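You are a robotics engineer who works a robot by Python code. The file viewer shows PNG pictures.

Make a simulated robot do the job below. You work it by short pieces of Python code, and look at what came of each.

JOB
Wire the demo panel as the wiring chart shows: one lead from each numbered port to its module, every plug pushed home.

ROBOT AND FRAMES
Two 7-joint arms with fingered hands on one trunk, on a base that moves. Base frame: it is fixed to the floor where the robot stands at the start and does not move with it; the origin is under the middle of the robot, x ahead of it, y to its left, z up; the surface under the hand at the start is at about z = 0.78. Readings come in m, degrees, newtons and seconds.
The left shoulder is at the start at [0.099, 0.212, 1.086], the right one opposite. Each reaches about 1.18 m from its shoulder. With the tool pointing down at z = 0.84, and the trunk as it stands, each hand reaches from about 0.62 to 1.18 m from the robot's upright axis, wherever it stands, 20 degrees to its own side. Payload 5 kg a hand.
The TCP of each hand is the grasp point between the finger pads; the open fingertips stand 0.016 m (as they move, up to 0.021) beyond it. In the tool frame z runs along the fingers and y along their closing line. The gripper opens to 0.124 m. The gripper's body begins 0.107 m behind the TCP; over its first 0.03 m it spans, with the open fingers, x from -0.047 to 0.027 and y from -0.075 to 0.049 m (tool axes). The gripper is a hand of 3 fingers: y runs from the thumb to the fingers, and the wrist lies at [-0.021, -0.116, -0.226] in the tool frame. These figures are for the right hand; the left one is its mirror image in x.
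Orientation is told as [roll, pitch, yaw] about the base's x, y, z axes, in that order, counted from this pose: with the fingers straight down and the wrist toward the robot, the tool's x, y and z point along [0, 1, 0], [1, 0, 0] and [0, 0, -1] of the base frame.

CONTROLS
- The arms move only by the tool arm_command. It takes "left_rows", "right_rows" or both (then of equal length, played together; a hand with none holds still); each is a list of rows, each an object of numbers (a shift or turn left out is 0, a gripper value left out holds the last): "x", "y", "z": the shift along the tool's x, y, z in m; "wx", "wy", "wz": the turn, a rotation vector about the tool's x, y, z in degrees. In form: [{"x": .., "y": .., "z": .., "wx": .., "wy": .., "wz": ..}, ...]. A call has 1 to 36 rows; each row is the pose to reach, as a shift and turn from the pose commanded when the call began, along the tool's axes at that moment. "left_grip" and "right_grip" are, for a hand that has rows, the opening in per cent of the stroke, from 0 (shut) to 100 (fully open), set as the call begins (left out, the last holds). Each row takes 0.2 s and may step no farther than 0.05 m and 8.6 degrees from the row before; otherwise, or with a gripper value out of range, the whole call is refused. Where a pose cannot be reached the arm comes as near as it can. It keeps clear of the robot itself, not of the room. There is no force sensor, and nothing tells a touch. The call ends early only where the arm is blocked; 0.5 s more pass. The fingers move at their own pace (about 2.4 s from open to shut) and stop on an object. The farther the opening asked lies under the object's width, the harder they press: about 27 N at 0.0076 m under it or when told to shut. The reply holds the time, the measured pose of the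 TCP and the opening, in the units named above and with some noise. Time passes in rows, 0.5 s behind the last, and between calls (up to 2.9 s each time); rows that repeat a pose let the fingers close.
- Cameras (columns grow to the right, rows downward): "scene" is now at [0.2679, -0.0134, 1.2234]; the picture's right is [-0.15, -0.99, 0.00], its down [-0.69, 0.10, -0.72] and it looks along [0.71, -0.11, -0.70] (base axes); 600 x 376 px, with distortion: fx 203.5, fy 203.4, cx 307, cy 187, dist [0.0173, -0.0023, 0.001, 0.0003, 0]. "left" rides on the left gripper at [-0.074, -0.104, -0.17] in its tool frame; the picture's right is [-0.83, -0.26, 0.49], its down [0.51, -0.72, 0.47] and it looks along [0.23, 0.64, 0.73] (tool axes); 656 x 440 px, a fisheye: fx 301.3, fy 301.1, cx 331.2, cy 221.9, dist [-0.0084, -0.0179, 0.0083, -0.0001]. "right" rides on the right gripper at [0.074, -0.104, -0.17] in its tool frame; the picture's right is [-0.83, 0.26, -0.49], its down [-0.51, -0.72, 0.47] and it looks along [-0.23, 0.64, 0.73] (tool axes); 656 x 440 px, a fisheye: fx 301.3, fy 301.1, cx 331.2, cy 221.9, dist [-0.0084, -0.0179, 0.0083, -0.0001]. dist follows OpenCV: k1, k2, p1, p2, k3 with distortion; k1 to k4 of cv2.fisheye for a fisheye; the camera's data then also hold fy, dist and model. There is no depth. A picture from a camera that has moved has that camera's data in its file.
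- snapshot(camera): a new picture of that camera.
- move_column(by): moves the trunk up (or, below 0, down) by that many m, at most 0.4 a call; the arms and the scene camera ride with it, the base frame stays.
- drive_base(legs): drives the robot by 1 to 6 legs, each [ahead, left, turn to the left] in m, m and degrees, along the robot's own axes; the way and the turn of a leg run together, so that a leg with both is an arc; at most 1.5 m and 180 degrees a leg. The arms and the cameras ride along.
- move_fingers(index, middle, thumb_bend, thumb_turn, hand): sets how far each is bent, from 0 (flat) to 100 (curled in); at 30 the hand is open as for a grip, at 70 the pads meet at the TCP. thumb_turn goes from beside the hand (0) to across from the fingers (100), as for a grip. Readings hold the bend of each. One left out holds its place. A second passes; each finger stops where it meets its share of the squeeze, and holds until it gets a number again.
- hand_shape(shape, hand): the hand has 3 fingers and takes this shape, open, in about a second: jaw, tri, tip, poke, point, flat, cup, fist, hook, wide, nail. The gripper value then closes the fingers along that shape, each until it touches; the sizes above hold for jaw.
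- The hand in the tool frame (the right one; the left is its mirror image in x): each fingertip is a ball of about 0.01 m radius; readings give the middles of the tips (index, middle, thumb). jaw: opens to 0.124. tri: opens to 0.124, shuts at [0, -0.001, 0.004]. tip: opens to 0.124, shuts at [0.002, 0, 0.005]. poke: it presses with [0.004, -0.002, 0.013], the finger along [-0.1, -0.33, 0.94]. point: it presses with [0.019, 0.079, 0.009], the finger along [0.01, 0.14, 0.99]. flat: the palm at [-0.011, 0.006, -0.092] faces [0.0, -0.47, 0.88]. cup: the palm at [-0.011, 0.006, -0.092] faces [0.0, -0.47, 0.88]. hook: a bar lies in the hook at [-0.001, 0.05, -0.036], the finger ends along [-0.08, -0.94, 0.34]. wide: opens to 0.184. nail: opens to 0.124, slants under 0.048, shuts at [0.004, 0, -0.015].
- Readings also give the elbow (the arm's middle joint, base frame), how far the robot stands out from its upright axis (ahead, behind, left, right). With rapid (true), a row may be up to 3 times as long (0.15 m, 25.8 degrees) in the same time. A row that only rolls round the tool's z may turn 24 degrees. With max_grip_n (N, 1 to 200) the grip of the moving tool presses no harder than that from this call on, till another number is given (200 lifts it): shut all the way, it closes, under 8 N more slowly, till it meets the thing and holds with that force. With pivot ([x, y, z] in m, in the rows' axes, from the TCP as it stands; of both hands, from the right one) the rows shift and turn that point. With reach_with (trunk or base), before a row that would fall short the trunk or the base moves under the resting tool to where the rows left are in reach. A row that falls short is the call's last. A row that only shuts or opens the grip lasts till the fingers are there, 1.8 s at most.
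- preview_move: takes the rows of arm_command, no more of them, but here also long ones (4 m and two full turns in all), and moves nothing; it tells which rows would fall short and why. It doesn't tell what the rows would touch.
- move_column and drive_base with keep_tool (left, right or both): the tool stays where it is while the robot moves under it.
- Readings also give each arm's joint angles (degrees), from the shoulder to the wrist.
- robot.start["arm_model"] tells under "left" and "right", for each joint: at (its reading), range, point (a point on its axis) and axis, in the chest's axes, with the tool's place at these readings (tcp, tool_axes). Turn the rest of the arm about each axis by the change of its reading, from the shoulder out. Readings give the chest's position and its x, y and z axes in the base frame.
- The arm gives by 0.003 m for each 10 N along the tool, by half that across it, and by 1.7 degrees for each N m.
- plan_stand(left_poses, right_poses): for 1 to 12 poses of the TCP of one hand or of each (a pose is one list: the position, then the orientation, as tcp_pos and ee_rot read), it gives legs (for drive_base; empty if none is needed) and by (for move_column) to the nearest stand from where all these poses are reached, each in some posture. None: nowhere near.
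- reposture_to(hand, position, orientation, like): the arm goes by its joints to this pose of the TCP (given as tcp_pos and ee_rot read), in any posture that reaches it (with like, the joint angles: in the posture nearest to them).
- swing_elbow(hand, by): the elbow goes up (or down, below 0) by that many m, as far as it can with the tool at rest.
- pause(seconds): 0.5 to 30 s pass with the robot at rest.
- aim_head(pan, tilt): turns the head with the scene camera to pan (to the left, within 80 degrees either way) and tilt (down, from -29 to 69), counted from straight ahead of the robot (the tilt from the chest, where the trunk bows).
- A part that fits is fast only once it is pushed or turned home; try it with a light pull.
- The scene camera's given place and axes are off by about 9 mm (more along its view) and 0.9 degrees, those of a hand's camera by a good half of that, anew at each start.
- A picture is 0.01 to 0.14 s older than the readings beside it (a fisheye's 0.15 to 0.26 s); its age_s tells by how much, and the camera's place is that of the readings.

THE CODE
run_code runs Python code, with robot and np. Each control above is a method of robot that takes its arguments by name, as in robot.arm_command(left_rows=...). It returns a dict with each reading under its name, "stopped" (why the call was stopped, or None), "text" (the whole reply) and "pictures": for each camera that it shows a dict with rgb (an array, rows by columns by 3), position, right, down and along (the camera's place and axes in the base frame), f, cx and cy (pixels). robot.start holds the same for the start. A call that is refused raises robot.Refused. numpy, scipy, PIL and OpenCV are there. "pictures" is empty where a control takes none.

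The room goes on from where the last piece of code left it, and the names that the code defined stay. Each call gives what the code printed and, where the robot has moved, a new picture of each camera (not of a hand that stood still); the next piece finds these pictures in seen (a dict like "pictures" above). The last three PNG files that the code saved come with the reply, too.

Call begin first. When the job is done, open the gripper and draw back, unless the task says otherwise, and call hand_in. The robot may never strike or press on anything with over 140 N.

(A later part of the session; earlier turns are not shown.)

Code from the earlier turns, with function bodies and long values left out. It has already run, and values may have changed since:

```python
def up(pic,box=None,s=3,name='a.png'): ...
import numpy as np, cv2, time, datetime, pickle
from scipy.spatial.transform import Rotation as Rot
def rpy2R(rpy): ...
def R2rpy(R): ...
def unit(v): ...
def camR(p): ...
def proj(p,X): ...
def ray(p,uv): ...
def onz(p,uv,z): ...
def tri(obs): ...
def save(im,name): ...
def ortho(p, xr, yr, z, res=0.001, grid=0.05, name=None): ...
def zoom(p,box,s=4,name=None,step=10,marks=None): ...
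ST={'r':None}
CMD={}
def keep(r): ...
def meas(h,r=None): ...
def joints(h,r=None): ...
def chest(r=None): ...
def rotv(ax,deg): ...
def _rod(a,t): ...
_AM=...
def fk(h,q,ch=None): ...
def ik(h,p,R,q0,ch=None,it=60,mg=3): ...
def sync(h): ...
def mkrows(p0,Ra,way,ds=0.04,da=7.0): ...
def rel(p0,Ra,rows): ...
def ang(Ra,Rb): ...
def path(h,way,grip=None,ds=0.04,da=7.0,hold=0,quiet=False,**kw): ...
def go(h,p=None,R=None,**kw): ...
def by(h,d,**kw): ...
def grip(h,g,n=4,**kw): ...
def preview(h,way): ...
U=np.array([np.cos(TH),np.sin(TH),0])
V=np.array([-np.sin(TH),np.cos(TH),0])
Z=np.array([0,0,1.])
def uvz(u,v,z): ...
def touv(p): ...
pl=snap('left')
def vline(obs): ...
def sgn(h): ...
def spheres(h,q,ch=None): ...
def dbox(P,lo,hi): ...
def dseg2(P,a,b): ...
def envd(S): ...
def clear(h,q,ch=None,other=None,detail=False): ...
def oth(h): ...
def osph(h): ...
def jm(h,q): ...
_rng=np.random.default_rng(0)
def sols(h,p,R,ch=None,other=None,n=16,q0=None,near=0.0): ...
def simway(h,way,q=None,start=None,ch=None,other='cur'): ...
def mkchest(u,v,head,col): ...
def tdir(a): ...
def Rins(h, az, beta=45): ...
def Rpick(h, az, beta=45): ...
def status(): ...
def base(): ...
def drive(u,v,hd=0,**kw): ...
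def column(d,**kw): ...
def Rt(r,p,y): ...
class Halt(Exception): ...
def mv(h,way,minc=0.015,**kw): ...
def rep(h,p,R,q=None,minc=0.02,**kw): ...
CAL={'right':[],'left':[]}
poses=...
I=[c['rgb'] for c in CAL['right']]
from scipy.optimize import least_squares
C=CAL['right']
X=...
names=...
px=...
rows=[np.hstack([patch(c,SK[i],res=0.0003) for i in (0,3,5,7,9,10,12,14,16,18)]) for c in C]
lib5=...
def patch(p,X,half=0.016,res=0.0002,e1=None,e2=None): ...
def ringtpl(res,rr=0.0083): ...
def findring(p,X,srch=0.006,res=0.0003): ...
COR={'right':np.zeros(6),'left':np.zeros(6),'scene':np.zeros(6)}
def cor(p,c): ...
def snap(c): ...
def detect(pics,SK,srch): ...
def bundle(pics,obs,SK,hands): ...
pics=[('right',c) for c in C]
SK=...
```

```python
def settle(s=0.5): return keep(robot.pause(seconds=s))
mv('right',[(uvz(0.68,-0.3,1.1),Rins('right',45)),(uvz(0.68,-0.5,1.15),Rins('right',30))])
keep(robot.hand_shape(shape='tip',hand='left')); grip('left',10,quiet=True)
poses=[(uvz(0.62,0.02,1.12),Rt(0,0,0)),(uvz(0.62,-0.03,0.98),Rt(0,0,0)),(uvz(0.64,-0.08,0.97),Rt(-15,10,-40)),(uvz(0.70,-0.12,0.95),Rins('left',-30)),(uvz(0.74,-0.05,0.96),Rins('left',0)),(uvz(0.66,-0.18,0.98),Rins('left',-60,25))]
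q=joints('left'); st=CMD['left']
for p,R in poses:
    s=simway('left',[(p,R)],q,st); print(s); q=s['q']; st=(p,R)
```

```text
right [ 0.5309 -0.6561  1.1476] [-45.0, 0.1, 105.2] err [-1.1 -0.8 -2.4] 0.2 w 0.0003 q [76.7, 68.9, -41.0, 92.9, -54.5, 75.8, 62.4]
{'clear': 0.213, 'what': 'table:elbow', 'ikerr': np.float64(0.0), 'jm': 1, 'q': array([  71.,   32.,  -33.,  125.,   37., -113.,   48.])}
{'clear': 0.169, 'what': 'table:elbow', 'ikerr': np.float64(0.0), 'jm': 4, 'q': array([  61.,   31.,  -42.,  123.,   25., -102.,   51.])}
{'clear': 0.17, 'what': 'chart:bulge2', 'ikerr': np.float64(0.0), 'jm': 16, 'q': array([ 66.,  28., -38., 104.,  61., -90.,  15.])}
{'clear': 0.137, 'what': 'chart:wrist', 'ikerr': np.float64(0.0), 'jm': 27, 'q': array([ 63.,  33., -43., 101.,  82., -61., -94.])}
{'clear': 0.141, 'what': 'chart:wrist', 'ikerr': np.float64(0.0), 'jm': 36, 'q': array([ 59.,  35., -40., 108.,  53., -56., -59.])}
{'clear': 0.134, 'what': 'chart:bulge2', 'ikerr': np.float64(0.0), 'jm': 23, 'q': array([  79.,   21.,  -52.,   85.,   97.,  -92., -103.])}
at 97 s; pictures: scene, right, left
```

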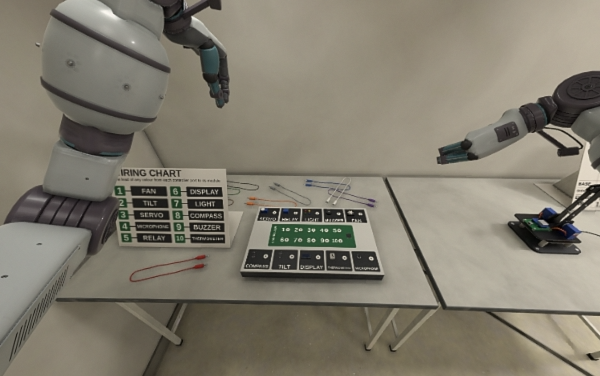

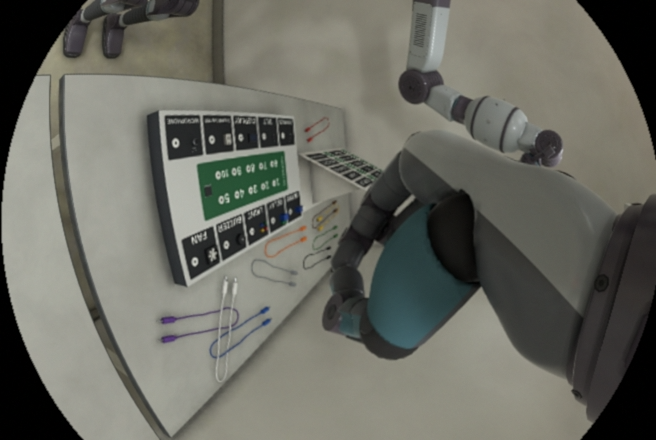

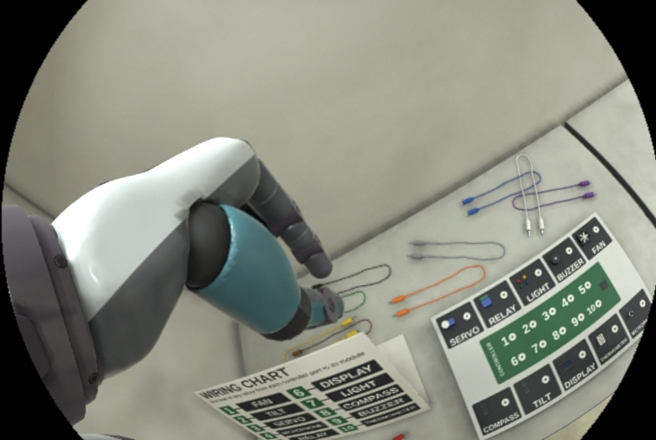

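```python
poses[0]=(uvz(0.66,0.02,1.10),Rt(0,-10,0))
for p,R in poses:
    mv('left',(p,R),hold=1); settle()
    CAL['left'].append(snap('left'))
pics=[('right',c) for c in CAL['right'][2:]]+[('left',c) for c in CAL['left']]
for srch in (0.016,0.004):
    obs=detect(pics,SK,srch); SK=bundle(pics,obs,SK,['right','left'])
SOCK=dict(zip(names,SK))
print(touv(SK).round(4)[[0,4,15,19]])
status()
```

```text
left [ 0.6446 -0.1481  1.0962] [0.0, -10.0, -14.6] err [ 0.9 -1.1 -3.8] 0.0 w 0.0119 q [74.4, 40.9, -44.6, 124.6, 32.5, -96.2, 54.4]
left [ 0.5933 -0.1861  0.9775] [-0.1, 0.0, -14.5] err [ 0.9 -0.8 -2.5] 0.1 w 0.0119 q [68.1, 36.6, -51.3, 122.3, 30.2, -97.0, 58.6]
left [ 0.5988 -0.238   0.9683] [-14.9, 10.0, -54.5] err [-0.4  0.7 -1.7] 0.1 w 0.0119 q [71.3, 33.2, -47.2, 103.7, 66.2, -82.8, 18.5]
left [ 0.6481 -0.2926  0.9502] [45.0, -0.2, -134.6] err [ 1.  -0.   0.2] 0.2 w 0.0119 q [67.3, 36.1, -50.2, 101.0, 86.0, -55.7, -93.3]
left [ 0.7036 -0.2324  0.9584] [44.5, -0.3, -104.7] err [ 0.1  2.5 -1.6] 0.6 w 0.0119 q [64.3, 39.3, -47.6, 107.5, 55.2, -50.8, -55.1]
left [ 0.5931 -0.3397  0.9785] [25.3, 0.0, -164.8] err [-0.2  0.9 -1.5] 0.4 w 0.0119 q [82.4, 23.0, -57.8, 84.8, 101.4, -88.2, -103.7]
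0 right 15 [ 0.32 -0.14] [0.49 0.55]
1 right 19 [-0.05 -0.08] [0.11 0.11]
2 right 18 [ 0.4  -0.09] [0.19 0.28]
3 right 18 [-0.52  0.03] [0.29 0.23]
4 right 18 [-0.14  0.22] [0.08 0.13]
5 left 19 [-0.31  0.48] [0.03 0.11]
6 left 19 [ 0.29 -0.13] [0.08 0.17]
7 left 16 [ 0.07 -0.39] [0.2  0.21]
8 left 20 [-0.69  0.48] [0.24 0.32]
9 left 18 [0.17 0.03] [0.13 0.08]
10 left 19 [ 0.41 -0.5 ] [0.13 0.2 ]
right [-2.85  0.88  1.66] [-0.23  0.03  0.23]
left [ 3.16 -1.21 -2.74] [-0.15  0.55  0.3 ]
z 0.819564156690096
0 right 15 [ 0.32 -0.14] [0.49 0.55]
1 right 19 [-0.05 -0.08] [0.11 0.11]
2 right 18 [ 0.4  -0.09] [0.19 0.28]
3 right 18 [-0.52  0.03] [0.29 0.23]
4 right 18 [-0.14  0.21] [0.08 0.13]
5 left 19 [-0.3   0.48] [0.03 0.11]
6 left 19 [ 0.29 -0.13] [0.08 0.17]
7 left 16 [ 0.07 -0.39] [0.19 0.21]
8 left 20 [-0.69  0.48] [0.23 0.32]
9 left 19 [0.17 0.04] [0.12 0.08]
10 left 19 [ 0.41 -0.5 ] [0.13 0.2 ]
right [-2.85  0.86  1.66] [-0.23  0.03  0.23]
left [ 3.15 -1.19 -2.73] [-0.14  0.55  0.3 ]
z 0.819572008367625
[[ 0.7707  0.0189  0.8196]
 [ 0.7639 -0.3466  0.8196]
 [ 0.5642  0.0228  0.8196]
 [ 0.5568 -0.342   0.8196]]
left [ 0.66  -0.179  0.978] [  82.4   23.   -57.8   84.8  101.4  -88.1 -103.7] {}
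right [ 0.68  -0.501  1.15 ] [ 76.6  69.  -41.   93.  -54.5  75.7  62.4] {'demo': (0.099, 'bulge2')}
at 124 s; pictures: scene, left
```

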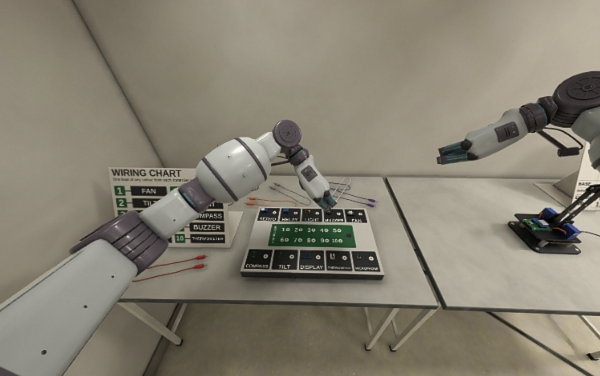

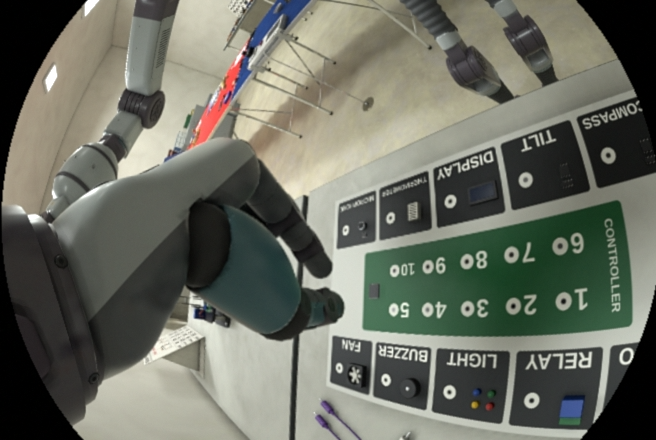

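```python
lib6=r'''
from scipy.optimize import least_squares
_cm={}
for _h in ('left','right'):
    _p=robot.start['pictures'][_h]; _t,_R=meas(_h,robot.start)
    _cm[_h]=(np.array([0.074*sgn(_h),-0.104,-0.17]),_R.T@camR(_p),_R.T@(_p['position']-_t))
def campose(h,t,R): return t+R@_cm[h][0],R@_cm[h][1]
def alld(h,q,ch,other):
    S=spheres(h,q,ch); o=envd(S); d=np.min(list(o.values()),axis=0)
    t,R,_,_=fk(h,q,ch); F=np.array([np.r_[t+R@np.array([0,y,0]),0.015] for y in (-0.02,0.02)])
    d=np.r_[d,np.min(list(envd(F).values()),axis=0)]; S=np.vstack([S,F])
    cp,cR=ch or chest()
    T=np.array([np.r_[cp+cR@np.array(a),r] for a,r in (((0,0,-0.05),.15),((0,0,-0.25),.14),((0.06,0,0.22),.13))])
    ds=(np.linalg.norm(S[:,None,:3]-T[None,:,:3],axis=2)-S[:,None,3]-T[None,:,3]).min(1); ds[:2]=1
    d=np.minimum(d,ds)
    if other is not None: d=np.minimum(d,(np.linalg.norm(S[:,None,:3]-other[None,:,:3],axis=2)-S[:,None,3]-other[None,:,3]).min(1))
    return d
def findview(h,X,dirn,dist,other='cur',offax=30,mc=0.05,n=4,wd=1.0,q0=None,ch=None,wq=0.0006):
    if isinstance(other,str): other=osph(h)
    q0=joints(h) if q0 is None else q0; rg=_AM[h]['rg']; dirn=unit(dirn)
    dc=np.array([-sgn(h)*np.sin(np.radians(offax)),0,np.cos(np.radians(offax))])
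    def f(q):
        t,R,_,_=fk(h,q,ch); c,Rc=campose(h,t,R); d=X-c; L=np.linalg.norm(d); d=d/L
        return np.r_[(Rc.T@d-dc)*np.array([1.0,0.5,1.0]),wd*(d-dirn),4*(L-dist),15*np.maximum(0,mc-alld(h,q,ch,other)),wq*(q-q0)]
    best=None
    for i in range(n):
        s=np.clip(q0+(_rng.normal(size=7)*30 if i else 0),rg[:,0]+13,rg[:,1]-13)
        o=least_squares(f,s,bounds=(rg[:,0]+12,rg[:,1]-12),x_scale=30,max_nfev=30,diff_step=1e-4)
        if best is None or o.cost<best.cost: best=o
    q=best.x; t,R,_,_=fk(h,q,ch); c,Rc=campose(h,t,R); d=X-c
    print('view',h,'cost %.3f'%best.cost,'dist %.3f'%np.linalg.norm(d),'dir',touv(unit(d)).round(2),'incam',(Rc.T@unit(d)).round(2),'clear %.3f'%alld(h,q,ch,other).min(),q.round())
    return t,R,q
def goq(h,t,R,q,minc=0.02,**kw):
    s=simway(h,[(t,R)])
    if s['clear']>=minc and s['ikerr']<0.002 and np.abs(s['q']-q).max()<25 and s['jm']>3:
        return mv(h,(t,R),minc=minc,**kw)
    return rep(h,t,R,q,minc=minc)
'''
open('lib6.py','w').write(lib6); exec(lib6)
print(_cm)
t0=time.time()
t,R,q=findview('left',uvz(0.95,0.35,0.78),uvz(0.0,0.3,-1),0.42,offax=25,mc=0.08)
print(touv(t),R2rpy(R),time.time()-t0)
print(simway('left',[(uvz(0.7,-0.1,1.2),CMD['left'][1]),(t,R)]))
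```

```text
{'left': (array([-0.074, -0.104, -0.17 ]), array([[-0.83061156,  0.50650162,  0.2313883 ],
       [-0.26095575, -0.72112778,  0.6417763 ],
       [ 0.49192127,  0.47268471,  0.73115158]]), array([-0.0736, -0.1036, -0.169 ])), 'right': (array([ 0.074, -0.104, -0.17 ]), array([[-0.82989066, -0.50682984, -0.2332488 ],
       [ 0.26029245, -0.72149394,  0.64163411],
       [-0.49348691,  0.47177326,  0.73068506]]), array([ 0.0729    , -0.10459742, -0.1703177 ]))}
view left cost 0.002 dist 0.421 dir [ 0.04  0.29 -0.96] incam [ 0.42 -0.02  0.91] clear 0.080 [ 106.   12.  -86.   22.   79.  -91. -160.]
[0.95322987 0.18332734 0.97545089] [ -9.12754847  34.25273149 170.11836108] 1.7874929904937744
{'clear': 0.069, 'what': 'chart:idx', 'ikerr': np.float64(0.0), 'jm': 6, 'q': array([ 105.,   12.,  -78.,   22.,   71.,  -93., -160.])}
at 124 s; pictures: none, as the robot has not moved
```

```python
mv('left',[(uvz(0.64,-0.05,1.12),Rins('left',-45,35)),(uvz(0.58,0.12,1.22),Rins('left',-30))])
lib7=r'''
def tmap(p,ur,vr,z,res=0.001,grid=0.05,name=None):
    us=np.arange(ur[1],ur[0],-res); vs=np.arange(vr[1],vr[0],-res)
    W=us[:,None,None]*U+vs[None,:,None]*V+z*Z
    uv=proj(p,W).astype(np.float32)
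    im=cv2.remap(p['rgb'],uv[...,0],uv[...,1],cv2.INTER_CUBIC)
    if grid:
        o=im.copy(); A=np.arange(np.ceil(ur[0]/grid)*grid,ur[1],grid); B=np.arange(np.ceil(vr[0]/grid)*grid,vr[1],grid)
        for x in A: r=int(round((ur[1]-x)/res)); cv2.line(o,(0,r),(im.shape[1],r),(0,255,255),1)
        for y in B: c=int(round((vr[1]-y)/res)); cv2.line(o,(c,0),(c,im.shape[0]),(0,255,255),1)
        im=cv2.addWeighted(im,0.8,o,0.2,0)
        for x in A: r=int(round((ur[1]-x)/res)); cv2.putText(im,'%.2f'%x,(2,r-2),0,0.4,(255,255,0),1)
        for y in B: c=int(round((vr[1]-y)/res)); cv2.putText(im,'%.2f'%y,(c+2,12),0,0.4,(255,255,0),1)
    if name: save(im,name)
    return im
'''
open('lib7.py','w').write(lib7); exec(lib7)
ZT=0.78
a=tmap(cor(CAL['left'][0],COR['left']),(0.78,1.14),(-0.55,0.6),0.785)
b=tmap(cor(pl,COR['left']),(0.78,1.14),(-0.55,0.6),0.785)
save(np.vstack([a,b]),'a.png')
```

```text
left [ 0.5933 -0.0286  1.2172] [45.1, 0.1, -134.7] err [ 1.8  1.5 -2.8] 0.2 w 0.0119 q [71.0, 65.4, -27.1, 116.9, 116.5, -71.7, -91.5]
at 129 s; pictures: scene, left, a.png
```

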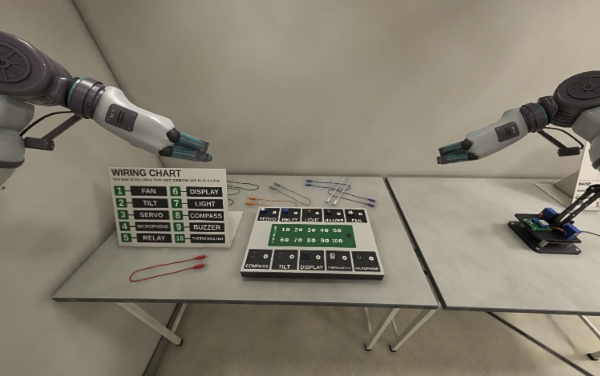

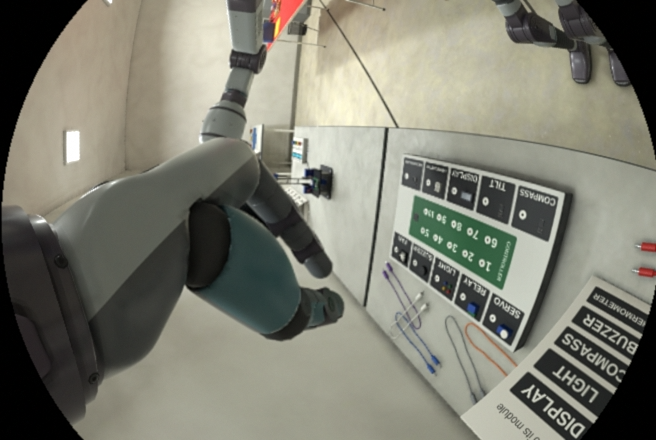

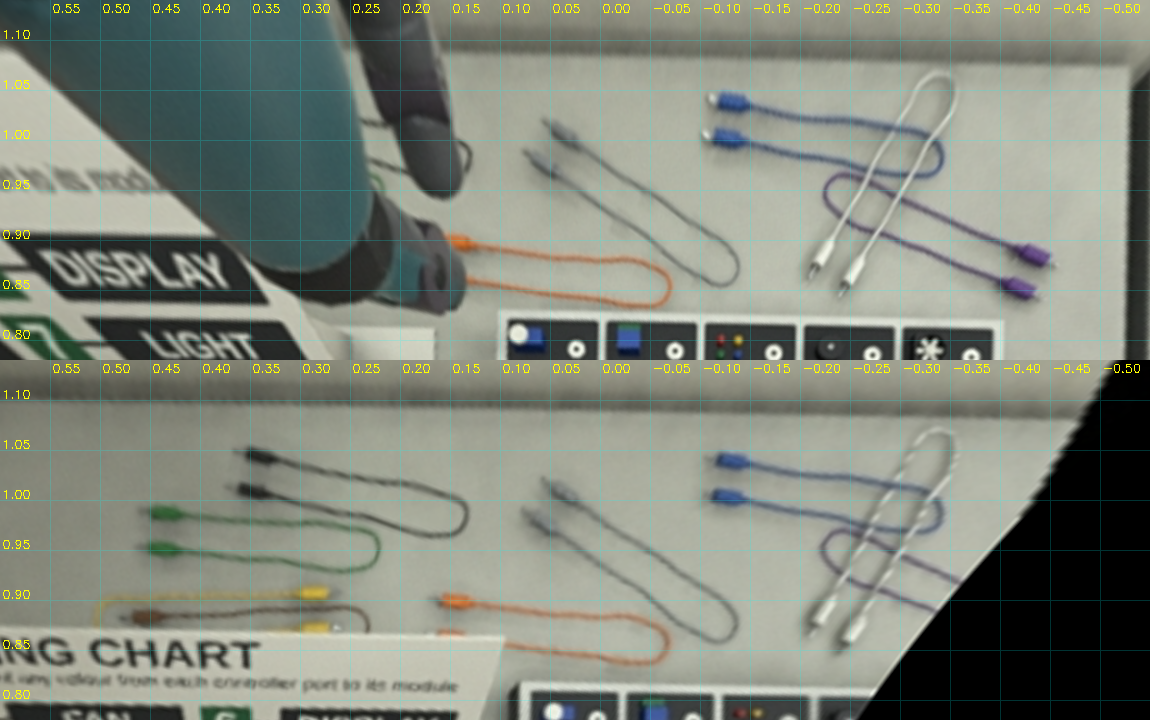

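```python
keep(robot.hand_shape(shape='tip',hand='right')); grip('right',20,quiet=True)
G=uvz(0.975,0.056,0.786)
for o in sols('right',G,Rpick('right',55),other=osph('right'),n=20)[:6]: print(o)
print(joints('right'))
way=[(uvz(0.85,-0.2,1.1),Rins('right',40)),(G+[0,0,0.2],Rpick('right',55)),(G+[0,0,0.02],Rpick('right',55))]
for i in range(3): print(simway('right',way[:i+1]))
preview('right',way)
```

```text
(0.03947113900435734, 0.02, 'panel:flange', 20, array([ 84.,  -3., -84.,  35.,  14., -33., 128.]))
(0.03875950119910018, 0.02, 'panel:flange', 19, array([ 81.,  -4., -73.,  35.,   8., -34., 121.]))
(0.038457851492118895, 0.02, 'panel:flange', 19, array([ 80.,  -4., -70.,  35.,   6., -34., 119.]))
(0.036155572654650296, 0.02, 'panel:flange', 17, array([  97.,   -6., -126.,   35.,   35.,  -28.,  153.]))
(0.03434852701430934, 0.02, 'panel:flange', 15, array([  94.,   -5., -118.,   35., -149.,   29.,  -32.]))
(0.027812800471324596, 0.02, 'panel:flange', 8, array([ 69., -15., -20.,  35., -19., -32.,  89.]))
[ 76.7  69.  -40.9  93.1 -54.5  75.7  62.5]
{'clear': 0.097, 'what': 'demo:bulge1', 'ikerr': np.float64(0.0), 'jm': 39, 'q': array([ 91.,  32., -53.,  70., -70.,  75.,  63.])}
{'clear': 0.057, 'what': 'bwall:idx', 'ikerr': np.float64(0.1416), 'jm': 1, 'q': array([ 102.,  -22.,  141.,    3., -163.,  -31.,   82.])}
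{'clear': 0.037, 'what': 'panel:flange', 'ikerr': np.float64(0.1416), 'jm': 1, 'q': array([  88.,  -21.,  116.,    3., -163.,  -16.,  104.])}
every row is in reach
right fingertips at the last pose, as now bent (base frame): [[0.976, -0.205, 0.804], [0.918, -0.22, 0.837], [0.945, -0.172, 0.803]]
at 136 s; pictures: scene, right
```

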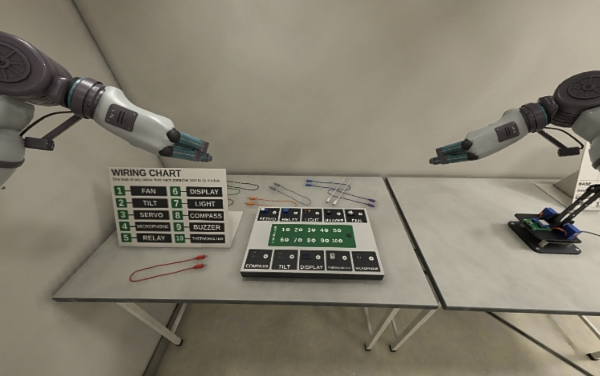

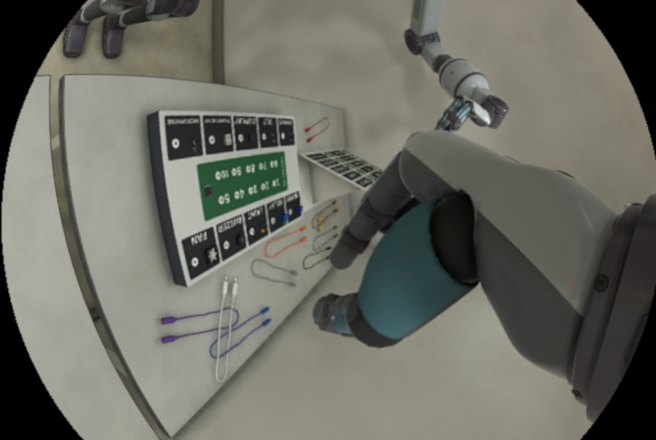

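```python
def Rdown(yaw,tilt=0,pitch=0):
    R=Rt(0,0,yaw); return R@rotv([0,1,0],tilt)@rotv([1,0,0],pitch)
for bu in (-0.03,0.08):
  for col in (0.1,0.21):
    ch=mkchest(bu,-0.116,0,col)
    for yaw in (-35,145):
        o=[a for a in sols('right',G,Rdown(yaw),ch,n=14) if a[4][5]<0]
        print(bu,col,yaw,o[:2])
```

```text
-0.03 0.1 -35 []
-0.03 0.1 145 []
-0.03 0.21 -35 []
-0.03 0.21 145 []
0.08 0.1 -35 [(0.0596261021819558, 0.041, 'chart:wrist', 19, array([101.,  -4., -79.,  57.,  30., -92.,  94.])), (0.021903971669084914, 0.016, 'panel:elbow', 6, array([ 81., -17., -35.,  57., -18., -95.,  68.]))]
0.08 0.1 145 []
0.08 0.21 -35 [(0.05115001196118249, 0.041, 'chart:wrist', 10, array([  92.,  -13., -100.,   34.,   46.,  -73.,   96.])), (0.0499747800065942, 0.041, 'chart:wrist', 9, array([ 82., -14., -67.,  34.,  13., -78.,  86.]))]
0.08 0.21 145 []
at 136 s; pictures: none, as the robot has not moved
```

```python
mv('right',(uvz(0.75,-0.35,1.15),Rins('right',30)))
Rg=Rpick('right',55,55)
o=[a for a in sols('right',G+[0,0,0.2]-0.1*tdir(55),Rg,other=osph('right'),n=24) if a[4][5]<0]
print(o[:3])
rep('right',G+[0,0,0.2]-0.1*tdir(55),Rg,q=o[0][4])
settle(); A=snap('right')
mv('right',(G+[0,0,0.06],Rg),hold=1); settle(); B=snap('right')
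status()
save(np.hstack([tmap(A,(0.94,1.06),(-0.01,0.11),0.786,0.0002,0.02),tmap(B,(0.94,1.06),(-0.01,0.11),0.786,0.0002,0.02)]),'a.png')
```

```text
right [ 0.6383 -0.5274  1.1455] [-45.0, 0.2, 105.4] err [ 0.7  0.4 -4.5] 0.2 w 0.0261 q [84.8, 53.7, -47.7, 91.7, -66.0, 70.4, 73.9]
[(0.095, 0.147, 'panel:elbow', 30, array([ 75.,   7., -45.,  75.,   9., -72.,  90.])), (0.095, 0.183, 'panel:elbow', 35, array([ 82.,  12., -58.,  75.,  18., -70., 100.])), (0.095, 0.138, 'panel:elbow', 27, array([ 73.,   4., -41.,  75.,   6., -73.,  87.]))]
rep right err [ 1.2 -0.6  0.5] 0.1 [ 73.4   4.8 -41.6  75.    6.8 -72.8  87.5] asked [ 75.   7. -45.  75.   9. -72.  90.]
right [ 0.9573 -0.1917  0.8473] [34.9, 0.0, -49.5] err [-0.3 -0.1  1.3] 0.1 w 0.0261 q [81.0, -5.7, -57.2, 40.2, 8.3, -49.5, 99.7]
left [0.58  0.122 1.217] [ 71.4  65.8 -27.8 116.9 116.8 -71.3 -91.7] {'lwall': (0.115, 'elbow')}
right [0.975 0.056 0.848] [ 81.   -5.7 -57.2  40.3   8.3 -49.5  99.7] {'panel': (0.103, 'handb'), 'chart': (0.094, 'cam')}
at 147 s; pictures: scene, right, a.png
```

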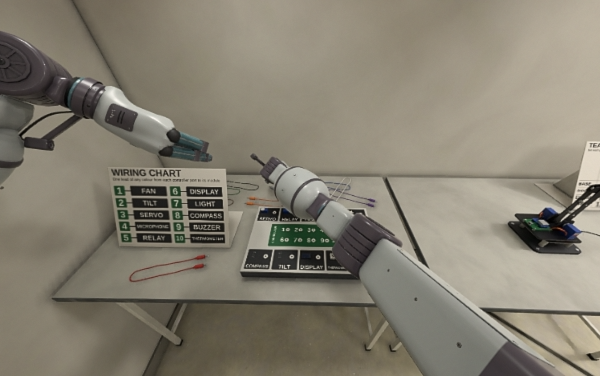

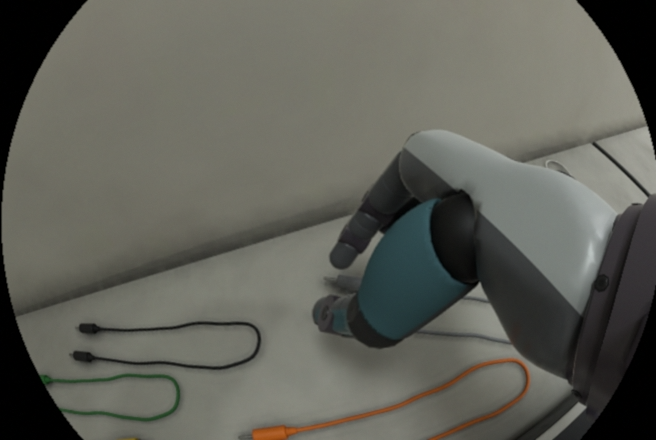

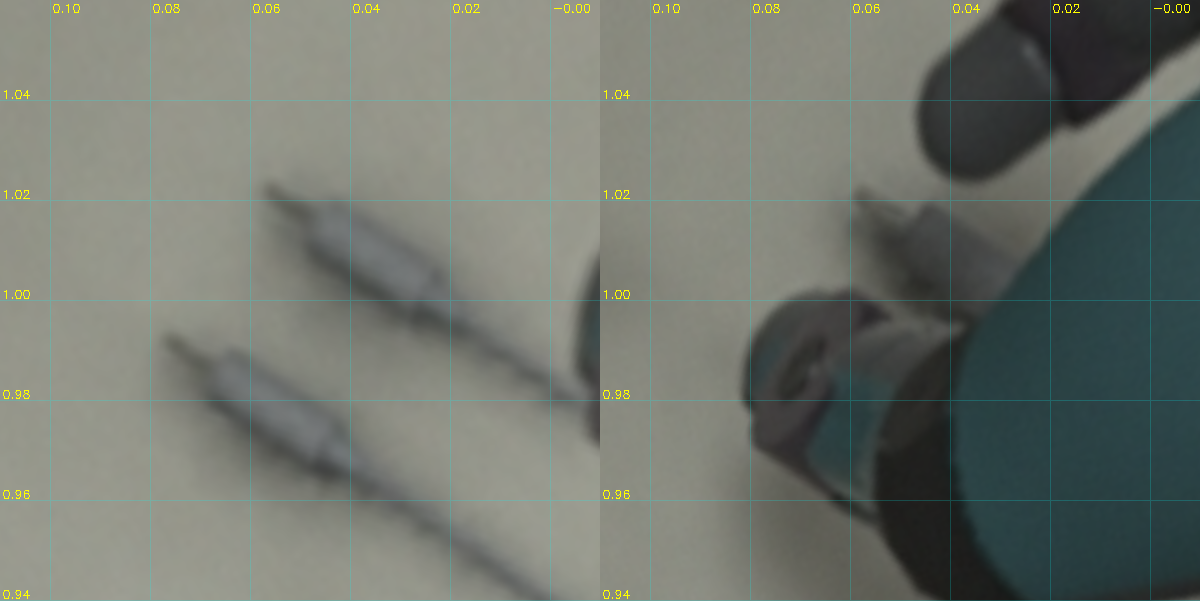

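```python
X=uvz(0.9,0.148,0.786)
L=[A,B]+[cor(CAL['right'][i],COR['right']) for i in (2,3,4,6)]
ims=[patch(p,X,0.04,0.0002) for p in L]
for im in ims:
    cv2.line(im,(200,0),(200,400),(0,255,255),1); cv2.line(im,(0,200),(400,200),(0,255,255),1)
save(np.vstack([np.hstack(ims[:3]),np.hstack(ims[3:])]),'a.png')
for p in L: print(touv(unit(X-p['position'])).round(2))
```

```text
[ 0.21  0.35 -0.91]
[ 0.12  0.25 -0.96]
[ 0.54  0.6  -0.59]
[ 0.4   0.76 -0.52]
[ 0.49  0.78 -0.38]
[ 0.39  0.75 -0.54]
at 147 s; pictures: a.png
```

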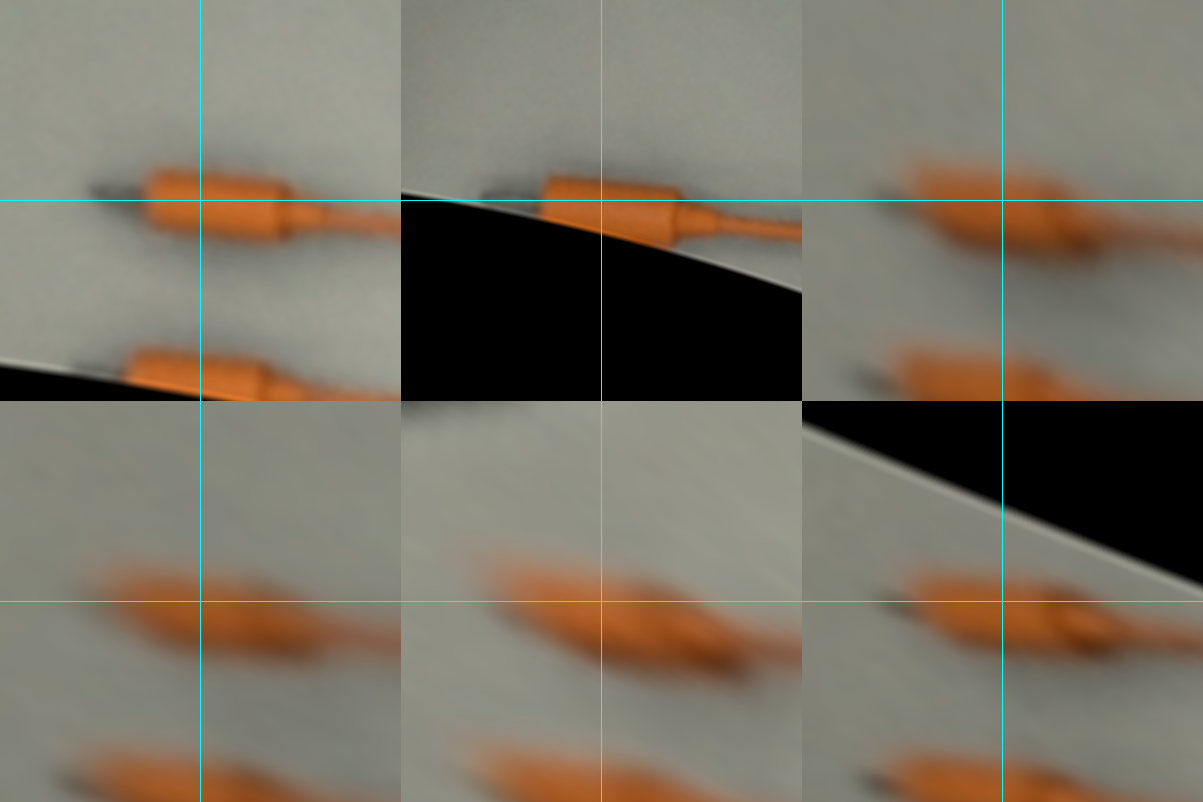

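```python
def PT(h): return np.array([0.0013*sgn(h),-0.0006,0.004])
def tips(h,r=None):
    r=r or ST['r']; p,R=meas(h,r); return np.array(r[h+'_fingertips'])@R.T+p
G=uvz(0.9778,0.055,0.7895); Rg=Rpick('right',55.5,55)
pg=G-Rg@PT('right')
mv('right',(pg+[0,0,0.025],Rg),grip=18,hold=2)
for dz in (0.008,0.003,0.0,-0.002):
    go('right',pg+[0,0,dz],ds=0.008,hold=1); print(touv(tips('right'))[[0,2]].round(4),ST['r']['right_fingertips'])
zoom(snap('right'),(250,200,420,370),5,'a.png')
```

```text
right [ 0.9575 -0.1955  0.8155] [34.8, -0.1, -48.9] err [-0.4  0.4 -1.5] 0.3 w 0.0197 q [82.3, -5.8, -64.0, 35.8, 12.2, -44.9, 102.9]
right [ 0.9579 -0.1963  0.7994] [34.8, -0.1, -48.9] err [-0.  -0.4 -0.6] 0.3 w 0.0223 q [83.8, -6.4, -71.4, 32.0, 16.6, -41.6, 106.4]
[[0.9949 0.0444 0.7966]
 [0.9591 0.0659 0.7955]] [[0.0021, 0.0193, 0.0049], [-0.0119, -0.0036, -0.0568], [-0.0005, -0.0225, 0.0044]]
right [ 0.9575 -0.1958  0.7964] [35.0, 0.0, -48.9] err [-0.4  0.1  1.4] 0.2 w 0.0228 q [83.7, -6.7, -71.3, 31.2, 16.6, -41.0, 106.3]
[[0.9944 0.0447 0.7936]
 [0.9585 0.0663 0.7925]] [[0.0021, 0.0193, 0.0049], [-0.0119, -0.0036, -0.0568], [-0.0005, -0.0225, 0.0044]]
right [ 0.9566 -0.1958  0.7962] [35.2, -0.1, -48.9] err [-1.3  0.1  4.2] 0.3 w 0.0236 q [84.5, -6.4, -74.4, 31.4, 18.8, -40.7, 107.7]
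[[0.9936 0.0445 0.7934]
 [0.9595 0.0652 0.7945]] [[0.0021, 0.0193, 0.0049], [-0.0119, -0.0036, -0.0568], [0.001, -0.0205, 0.0028]]
right [ 0.9563 -0.1958  0.7961] [35.0, 0.2, -49.0] err [-1.6  0.1  6.1] 0.2 w 0.0226 q [85.3, -6.3, -77.5, 31.0, 21.2, -40.1, 108.9]
[[0.9933 0.0444 0.7932]
 [0.9592 0.0652 0.7945]] [[0.0021, 0.0193, 0.0049], [-0.0119, -0.0036, -0.0568], [0.001, -0.0205, 0.0028]]
at 152 s; pictures: scene, right, a.png
```

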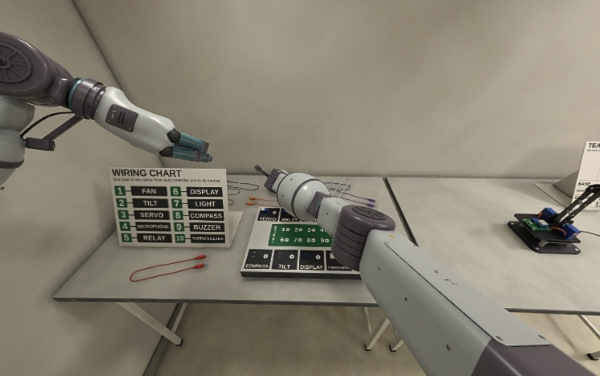

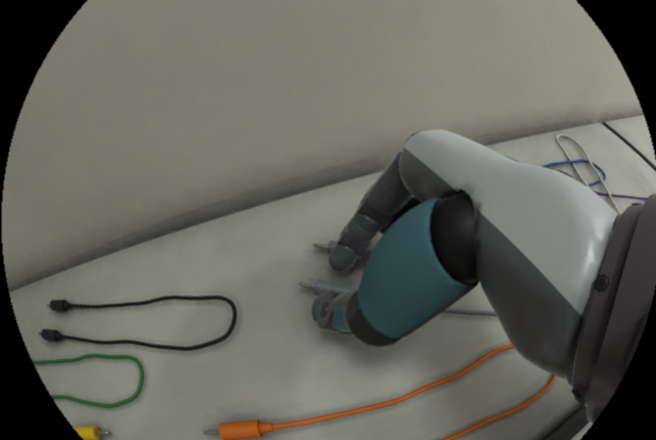

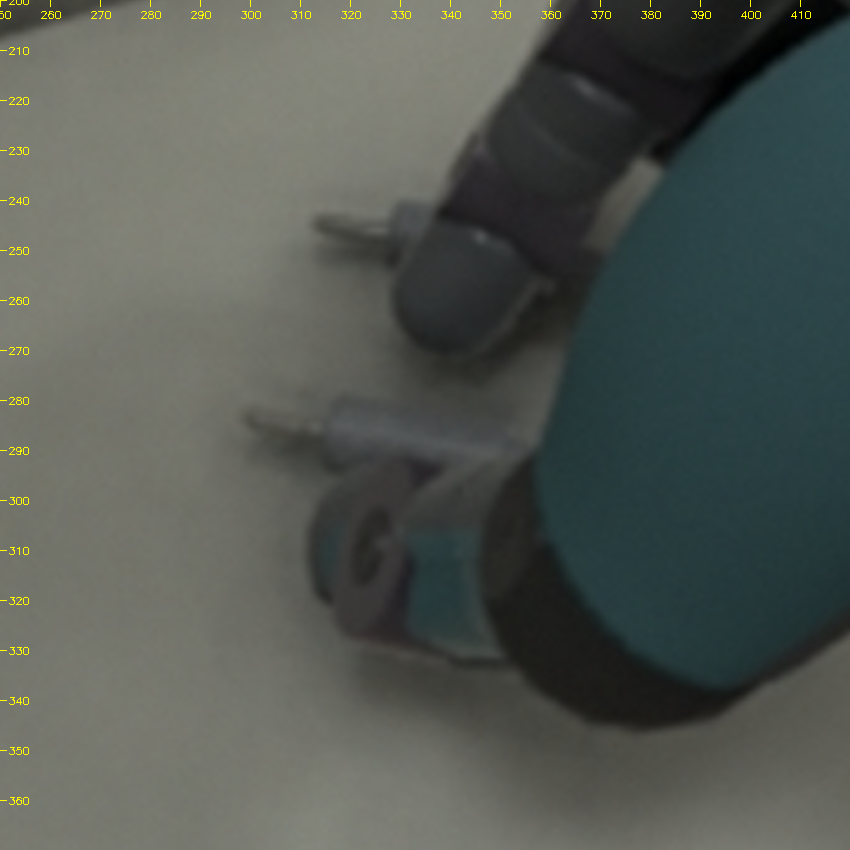

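```python
go('right',pg+[0,0,0.0035],hold=1)
grip('right',0,n=5,max_grip_n=15); print(ST['r']['right_fingertips'])
a=zoom(snap('right'),(270,220,390,340),5)
by('right',[0,0,0.03],ds=0.006,hold=1); print(ST['r']['right_fingertips'])
b=zoom(snap('right'),(270,220,390,340),5)
save(np.hstack([a,b]),'a.png')
```

```text
right [ 0.9577 -0.1958  0.7984] [35.0, 0.0, -49.1] err [-0.2  0.1  2.9] 0.0 w 0.0229 q [86.3, -5.8, -80.0, 32.0, 22.7, -40.6, 110.3]
right [ 0.9573 -0.197   0.797 ] [35.0, 0.0, -49.0] err [-0.6 -1.1  1.5] 0.1 w 0.005 q [86.2, -5.9, -80.1, 31.9, 22.6, -40.6, 110.3]
[[0.0036, 0.0106, 0.0052], [-0.0121, -0.004, -0.0627], [-0.0003, -0.0125, 0.0033]]
right [ 0.958  -0.1956  0.826 ] [34.9, -0.2, -48.9] err [0.1 0.3 0.5] 0.3 w 0.0 q [88.7, -3.3, -83.6, 37.4, 25.9, -43.7, 112.1]
[[0.0045, 0.0073, 0.005], [-0.0121, -0.004, -0.0627], [-0.0009, -0.0063, 0.0032]]
at 157 s; pictures: scene, right, a.png
```

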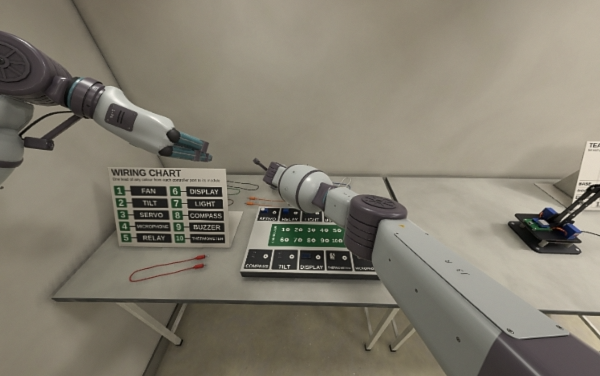

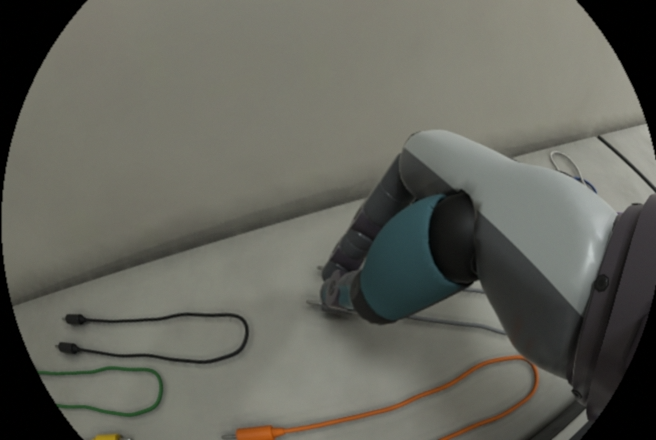

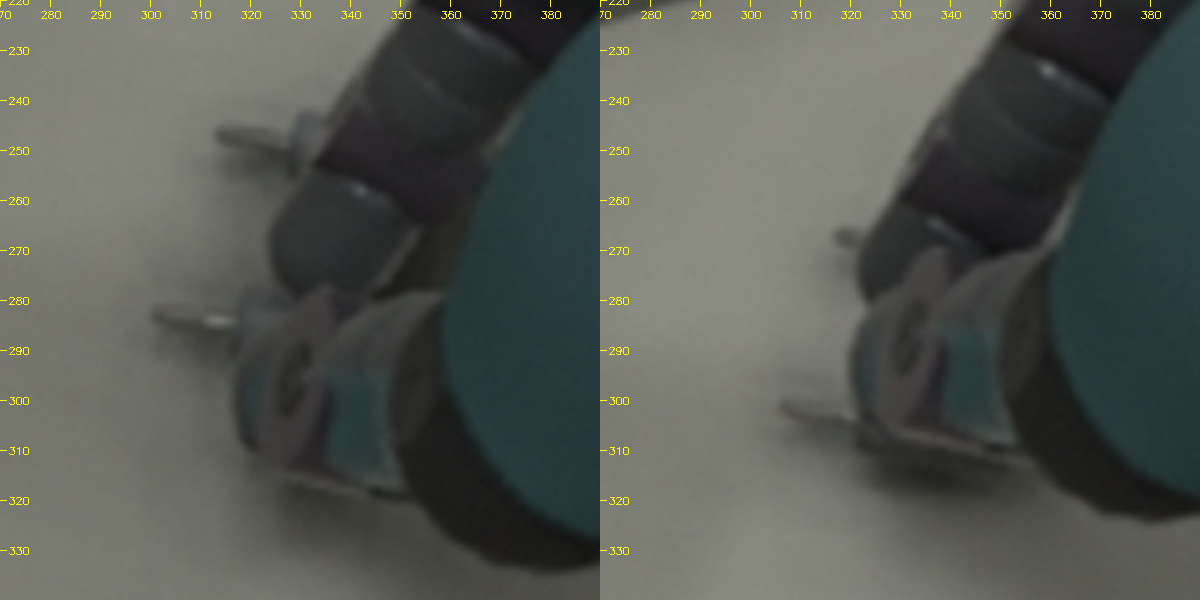

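```python
mv('right',[(pg+[0,0,0.15],Rg),(uvz(0.72,-0.25,1.05),Rdown(20))],grip=20,max_grip_n=200)
X=CMD['right'][0]
t,R,q=findview('left',X,-CMD['right'][1][:,0],0.14,offax=42,mc=0.04,wd=2)
goq('left',t,R,q); settle()
ims=[]
for sh,g in (('tip',10),('nail',20),('nail',10)):
    if sh!=ST['r']['right_shape']: keep(robot.hand_shape(shape=sh,hand='right'))
    grip('right',g,n=5,quiet=True); p=snap('left'); tp,Rr=meas('right')
    im=patch(p,tp-0.02*Rr[:,2],0.05,0.0002,Rr[:,1],Rr[:,2])
    for f in ST['r']['right_fingertips']: cv2.circle(im,(int(250+f[1]/0.0002),int(350+f[2]/0.0002)),50,(255,255,0),1)
    cv2.drawMarker(im,(250,350),(0,255,255),0,10); ims.append(im); print(ST['r']['right_fingertips'],ST['r']['right_width'])
save(np.hstack(ims),'a.png')
```

```text
right [ 0.6329 -0.4217  1.0503] [-0.2, 0.0, 5.2] err [-0.8  1.7  0.3] 0.3 w 0.025 q [110.1, 49.5, -90.2, 108.4, 62.6, -61.2, 46.2]
view left cost 0.001 dist 0.140 dir [ 0.34 -0.94 -0.  ] incam [0.67 0.   0.74] clear 0.040 [  58.   11.  -28.   85.  122.  -23. -101.]
left [ 0.7633 -0.4246  1.1242] [46.2, -70.9, -105.9] err [ 1.9 -2.  -3.8] 0.2 w 0.0119 q [56.8, 8.5, -24.4, 84.8, 116.4, -25.0, -98.0]
[[0.0025, 0.0164, 0.0048], [-0.0127, -0.0043, -0.057], [0.0001, -0.0165, 0.0029]] 0.0118
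[[0.0049, 0.0229, -0.0148], [-0.0127, -0.0043, -0.057], [0.0036, -0.0235, -0.0161]] 0.0261
[[0.0061, 0.0156, -0.0144], [-0.0127, -0.0043, -0.057], [0.0034, -0.0174, -0.0171]] 0.0118
at 173 s; pictures: scene, right, left, a.png
```

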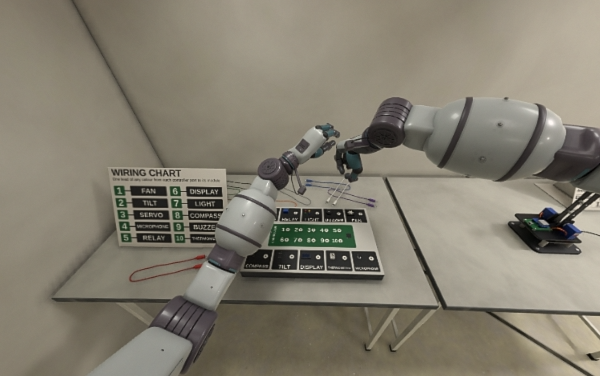

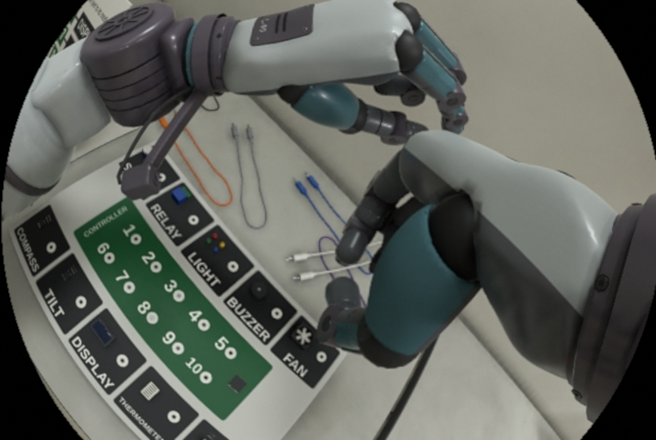

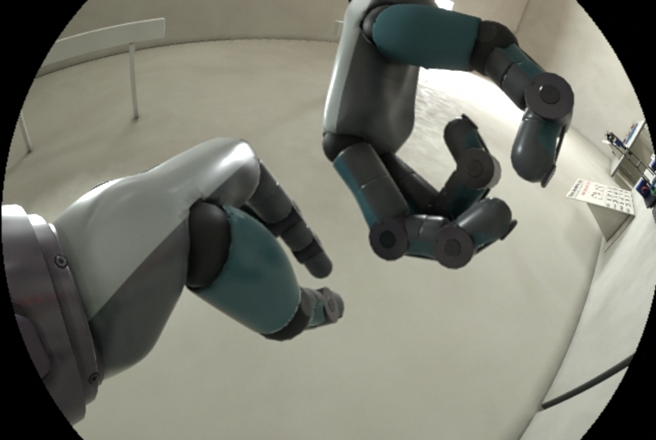

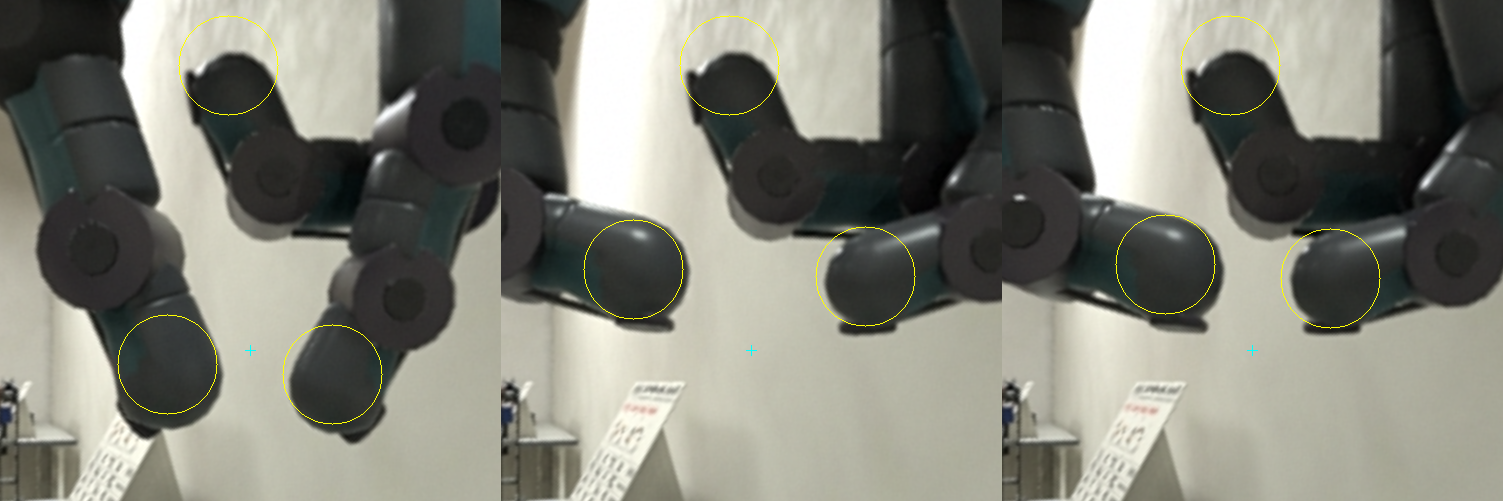

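```python
PARK={'left':(uvz(0.58,0.12,1.22),Rins('left',-30)),'right':(uvz(0.66,-0.42,1.2),Rins('right',30))}
mv('left',[(CMD['left'][0]+uvz(0,0.12,0.05),CMD['left'][1]),(uvz(0.60,0.08,1.25),Rins('left',-30))])
drive(0.06,-0.116,0)
settle()
def checkframe(p,lab=''):
    d=[]
    for n,X in SOCK.items():
        Y,s=findring(p,X,0.006)
        if s>0.86: d.append(touv(Y-X)[:2])
    d=np.array(d)*1000
    if len(d): print('frame',lab,len(d),d.mean(0).round(2),d.std(0).round(2))
checkframe(snap('right'),'R'); checkframe(snap('left'),'L')
Rg=Rpick('right',55.5,65); G=uvz(0.9778,0.055,0.786)
mv('right',(G+[0,0,0.15]-0.06*tdir(55),Rg),grip=18); settle(); A=snap('right'); status()
tmap(A,(0.94,1.06),(-0.01,0.11),0.786,0.0002,0.02,'a.png')
```

```text
left [ 0.6015 -0.075   1.248 ] [44.9, 0.3, -134.6] err [ 0.7 -1.2 -2. ] 0.3 w 0.0119 q [78.8, 58.9, -31.3, 115.3, 112.2, -73.7, -84.9]
base [ 0.049 -0.118  0.1  ]
frame R 17 [-1.54  0.37] [0.13 0.18]
frame L 19 [0.26 0.96] [0.33 0.19]
right [ 0.9133 -0.2302  0.9361] [24.9, -0.1, -48.8] err [-1.1  1.9  0.1] 0.3 w 0.0206 q [94.5, 13.5, -85.0, 78.2, 31.5, -74.0, 114.2]
left [0.69  0.079 1.248] [ 78.9  58.8 -31.3 115.1 112.3 -73.9 -84.8] {}
right [0.941 0.009 0.934] [ 94.4  13.4 -85.1  78.1  31.2 -73.8 114.3] {}
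at 181 s; pictures: scene, right, left, a.png
```

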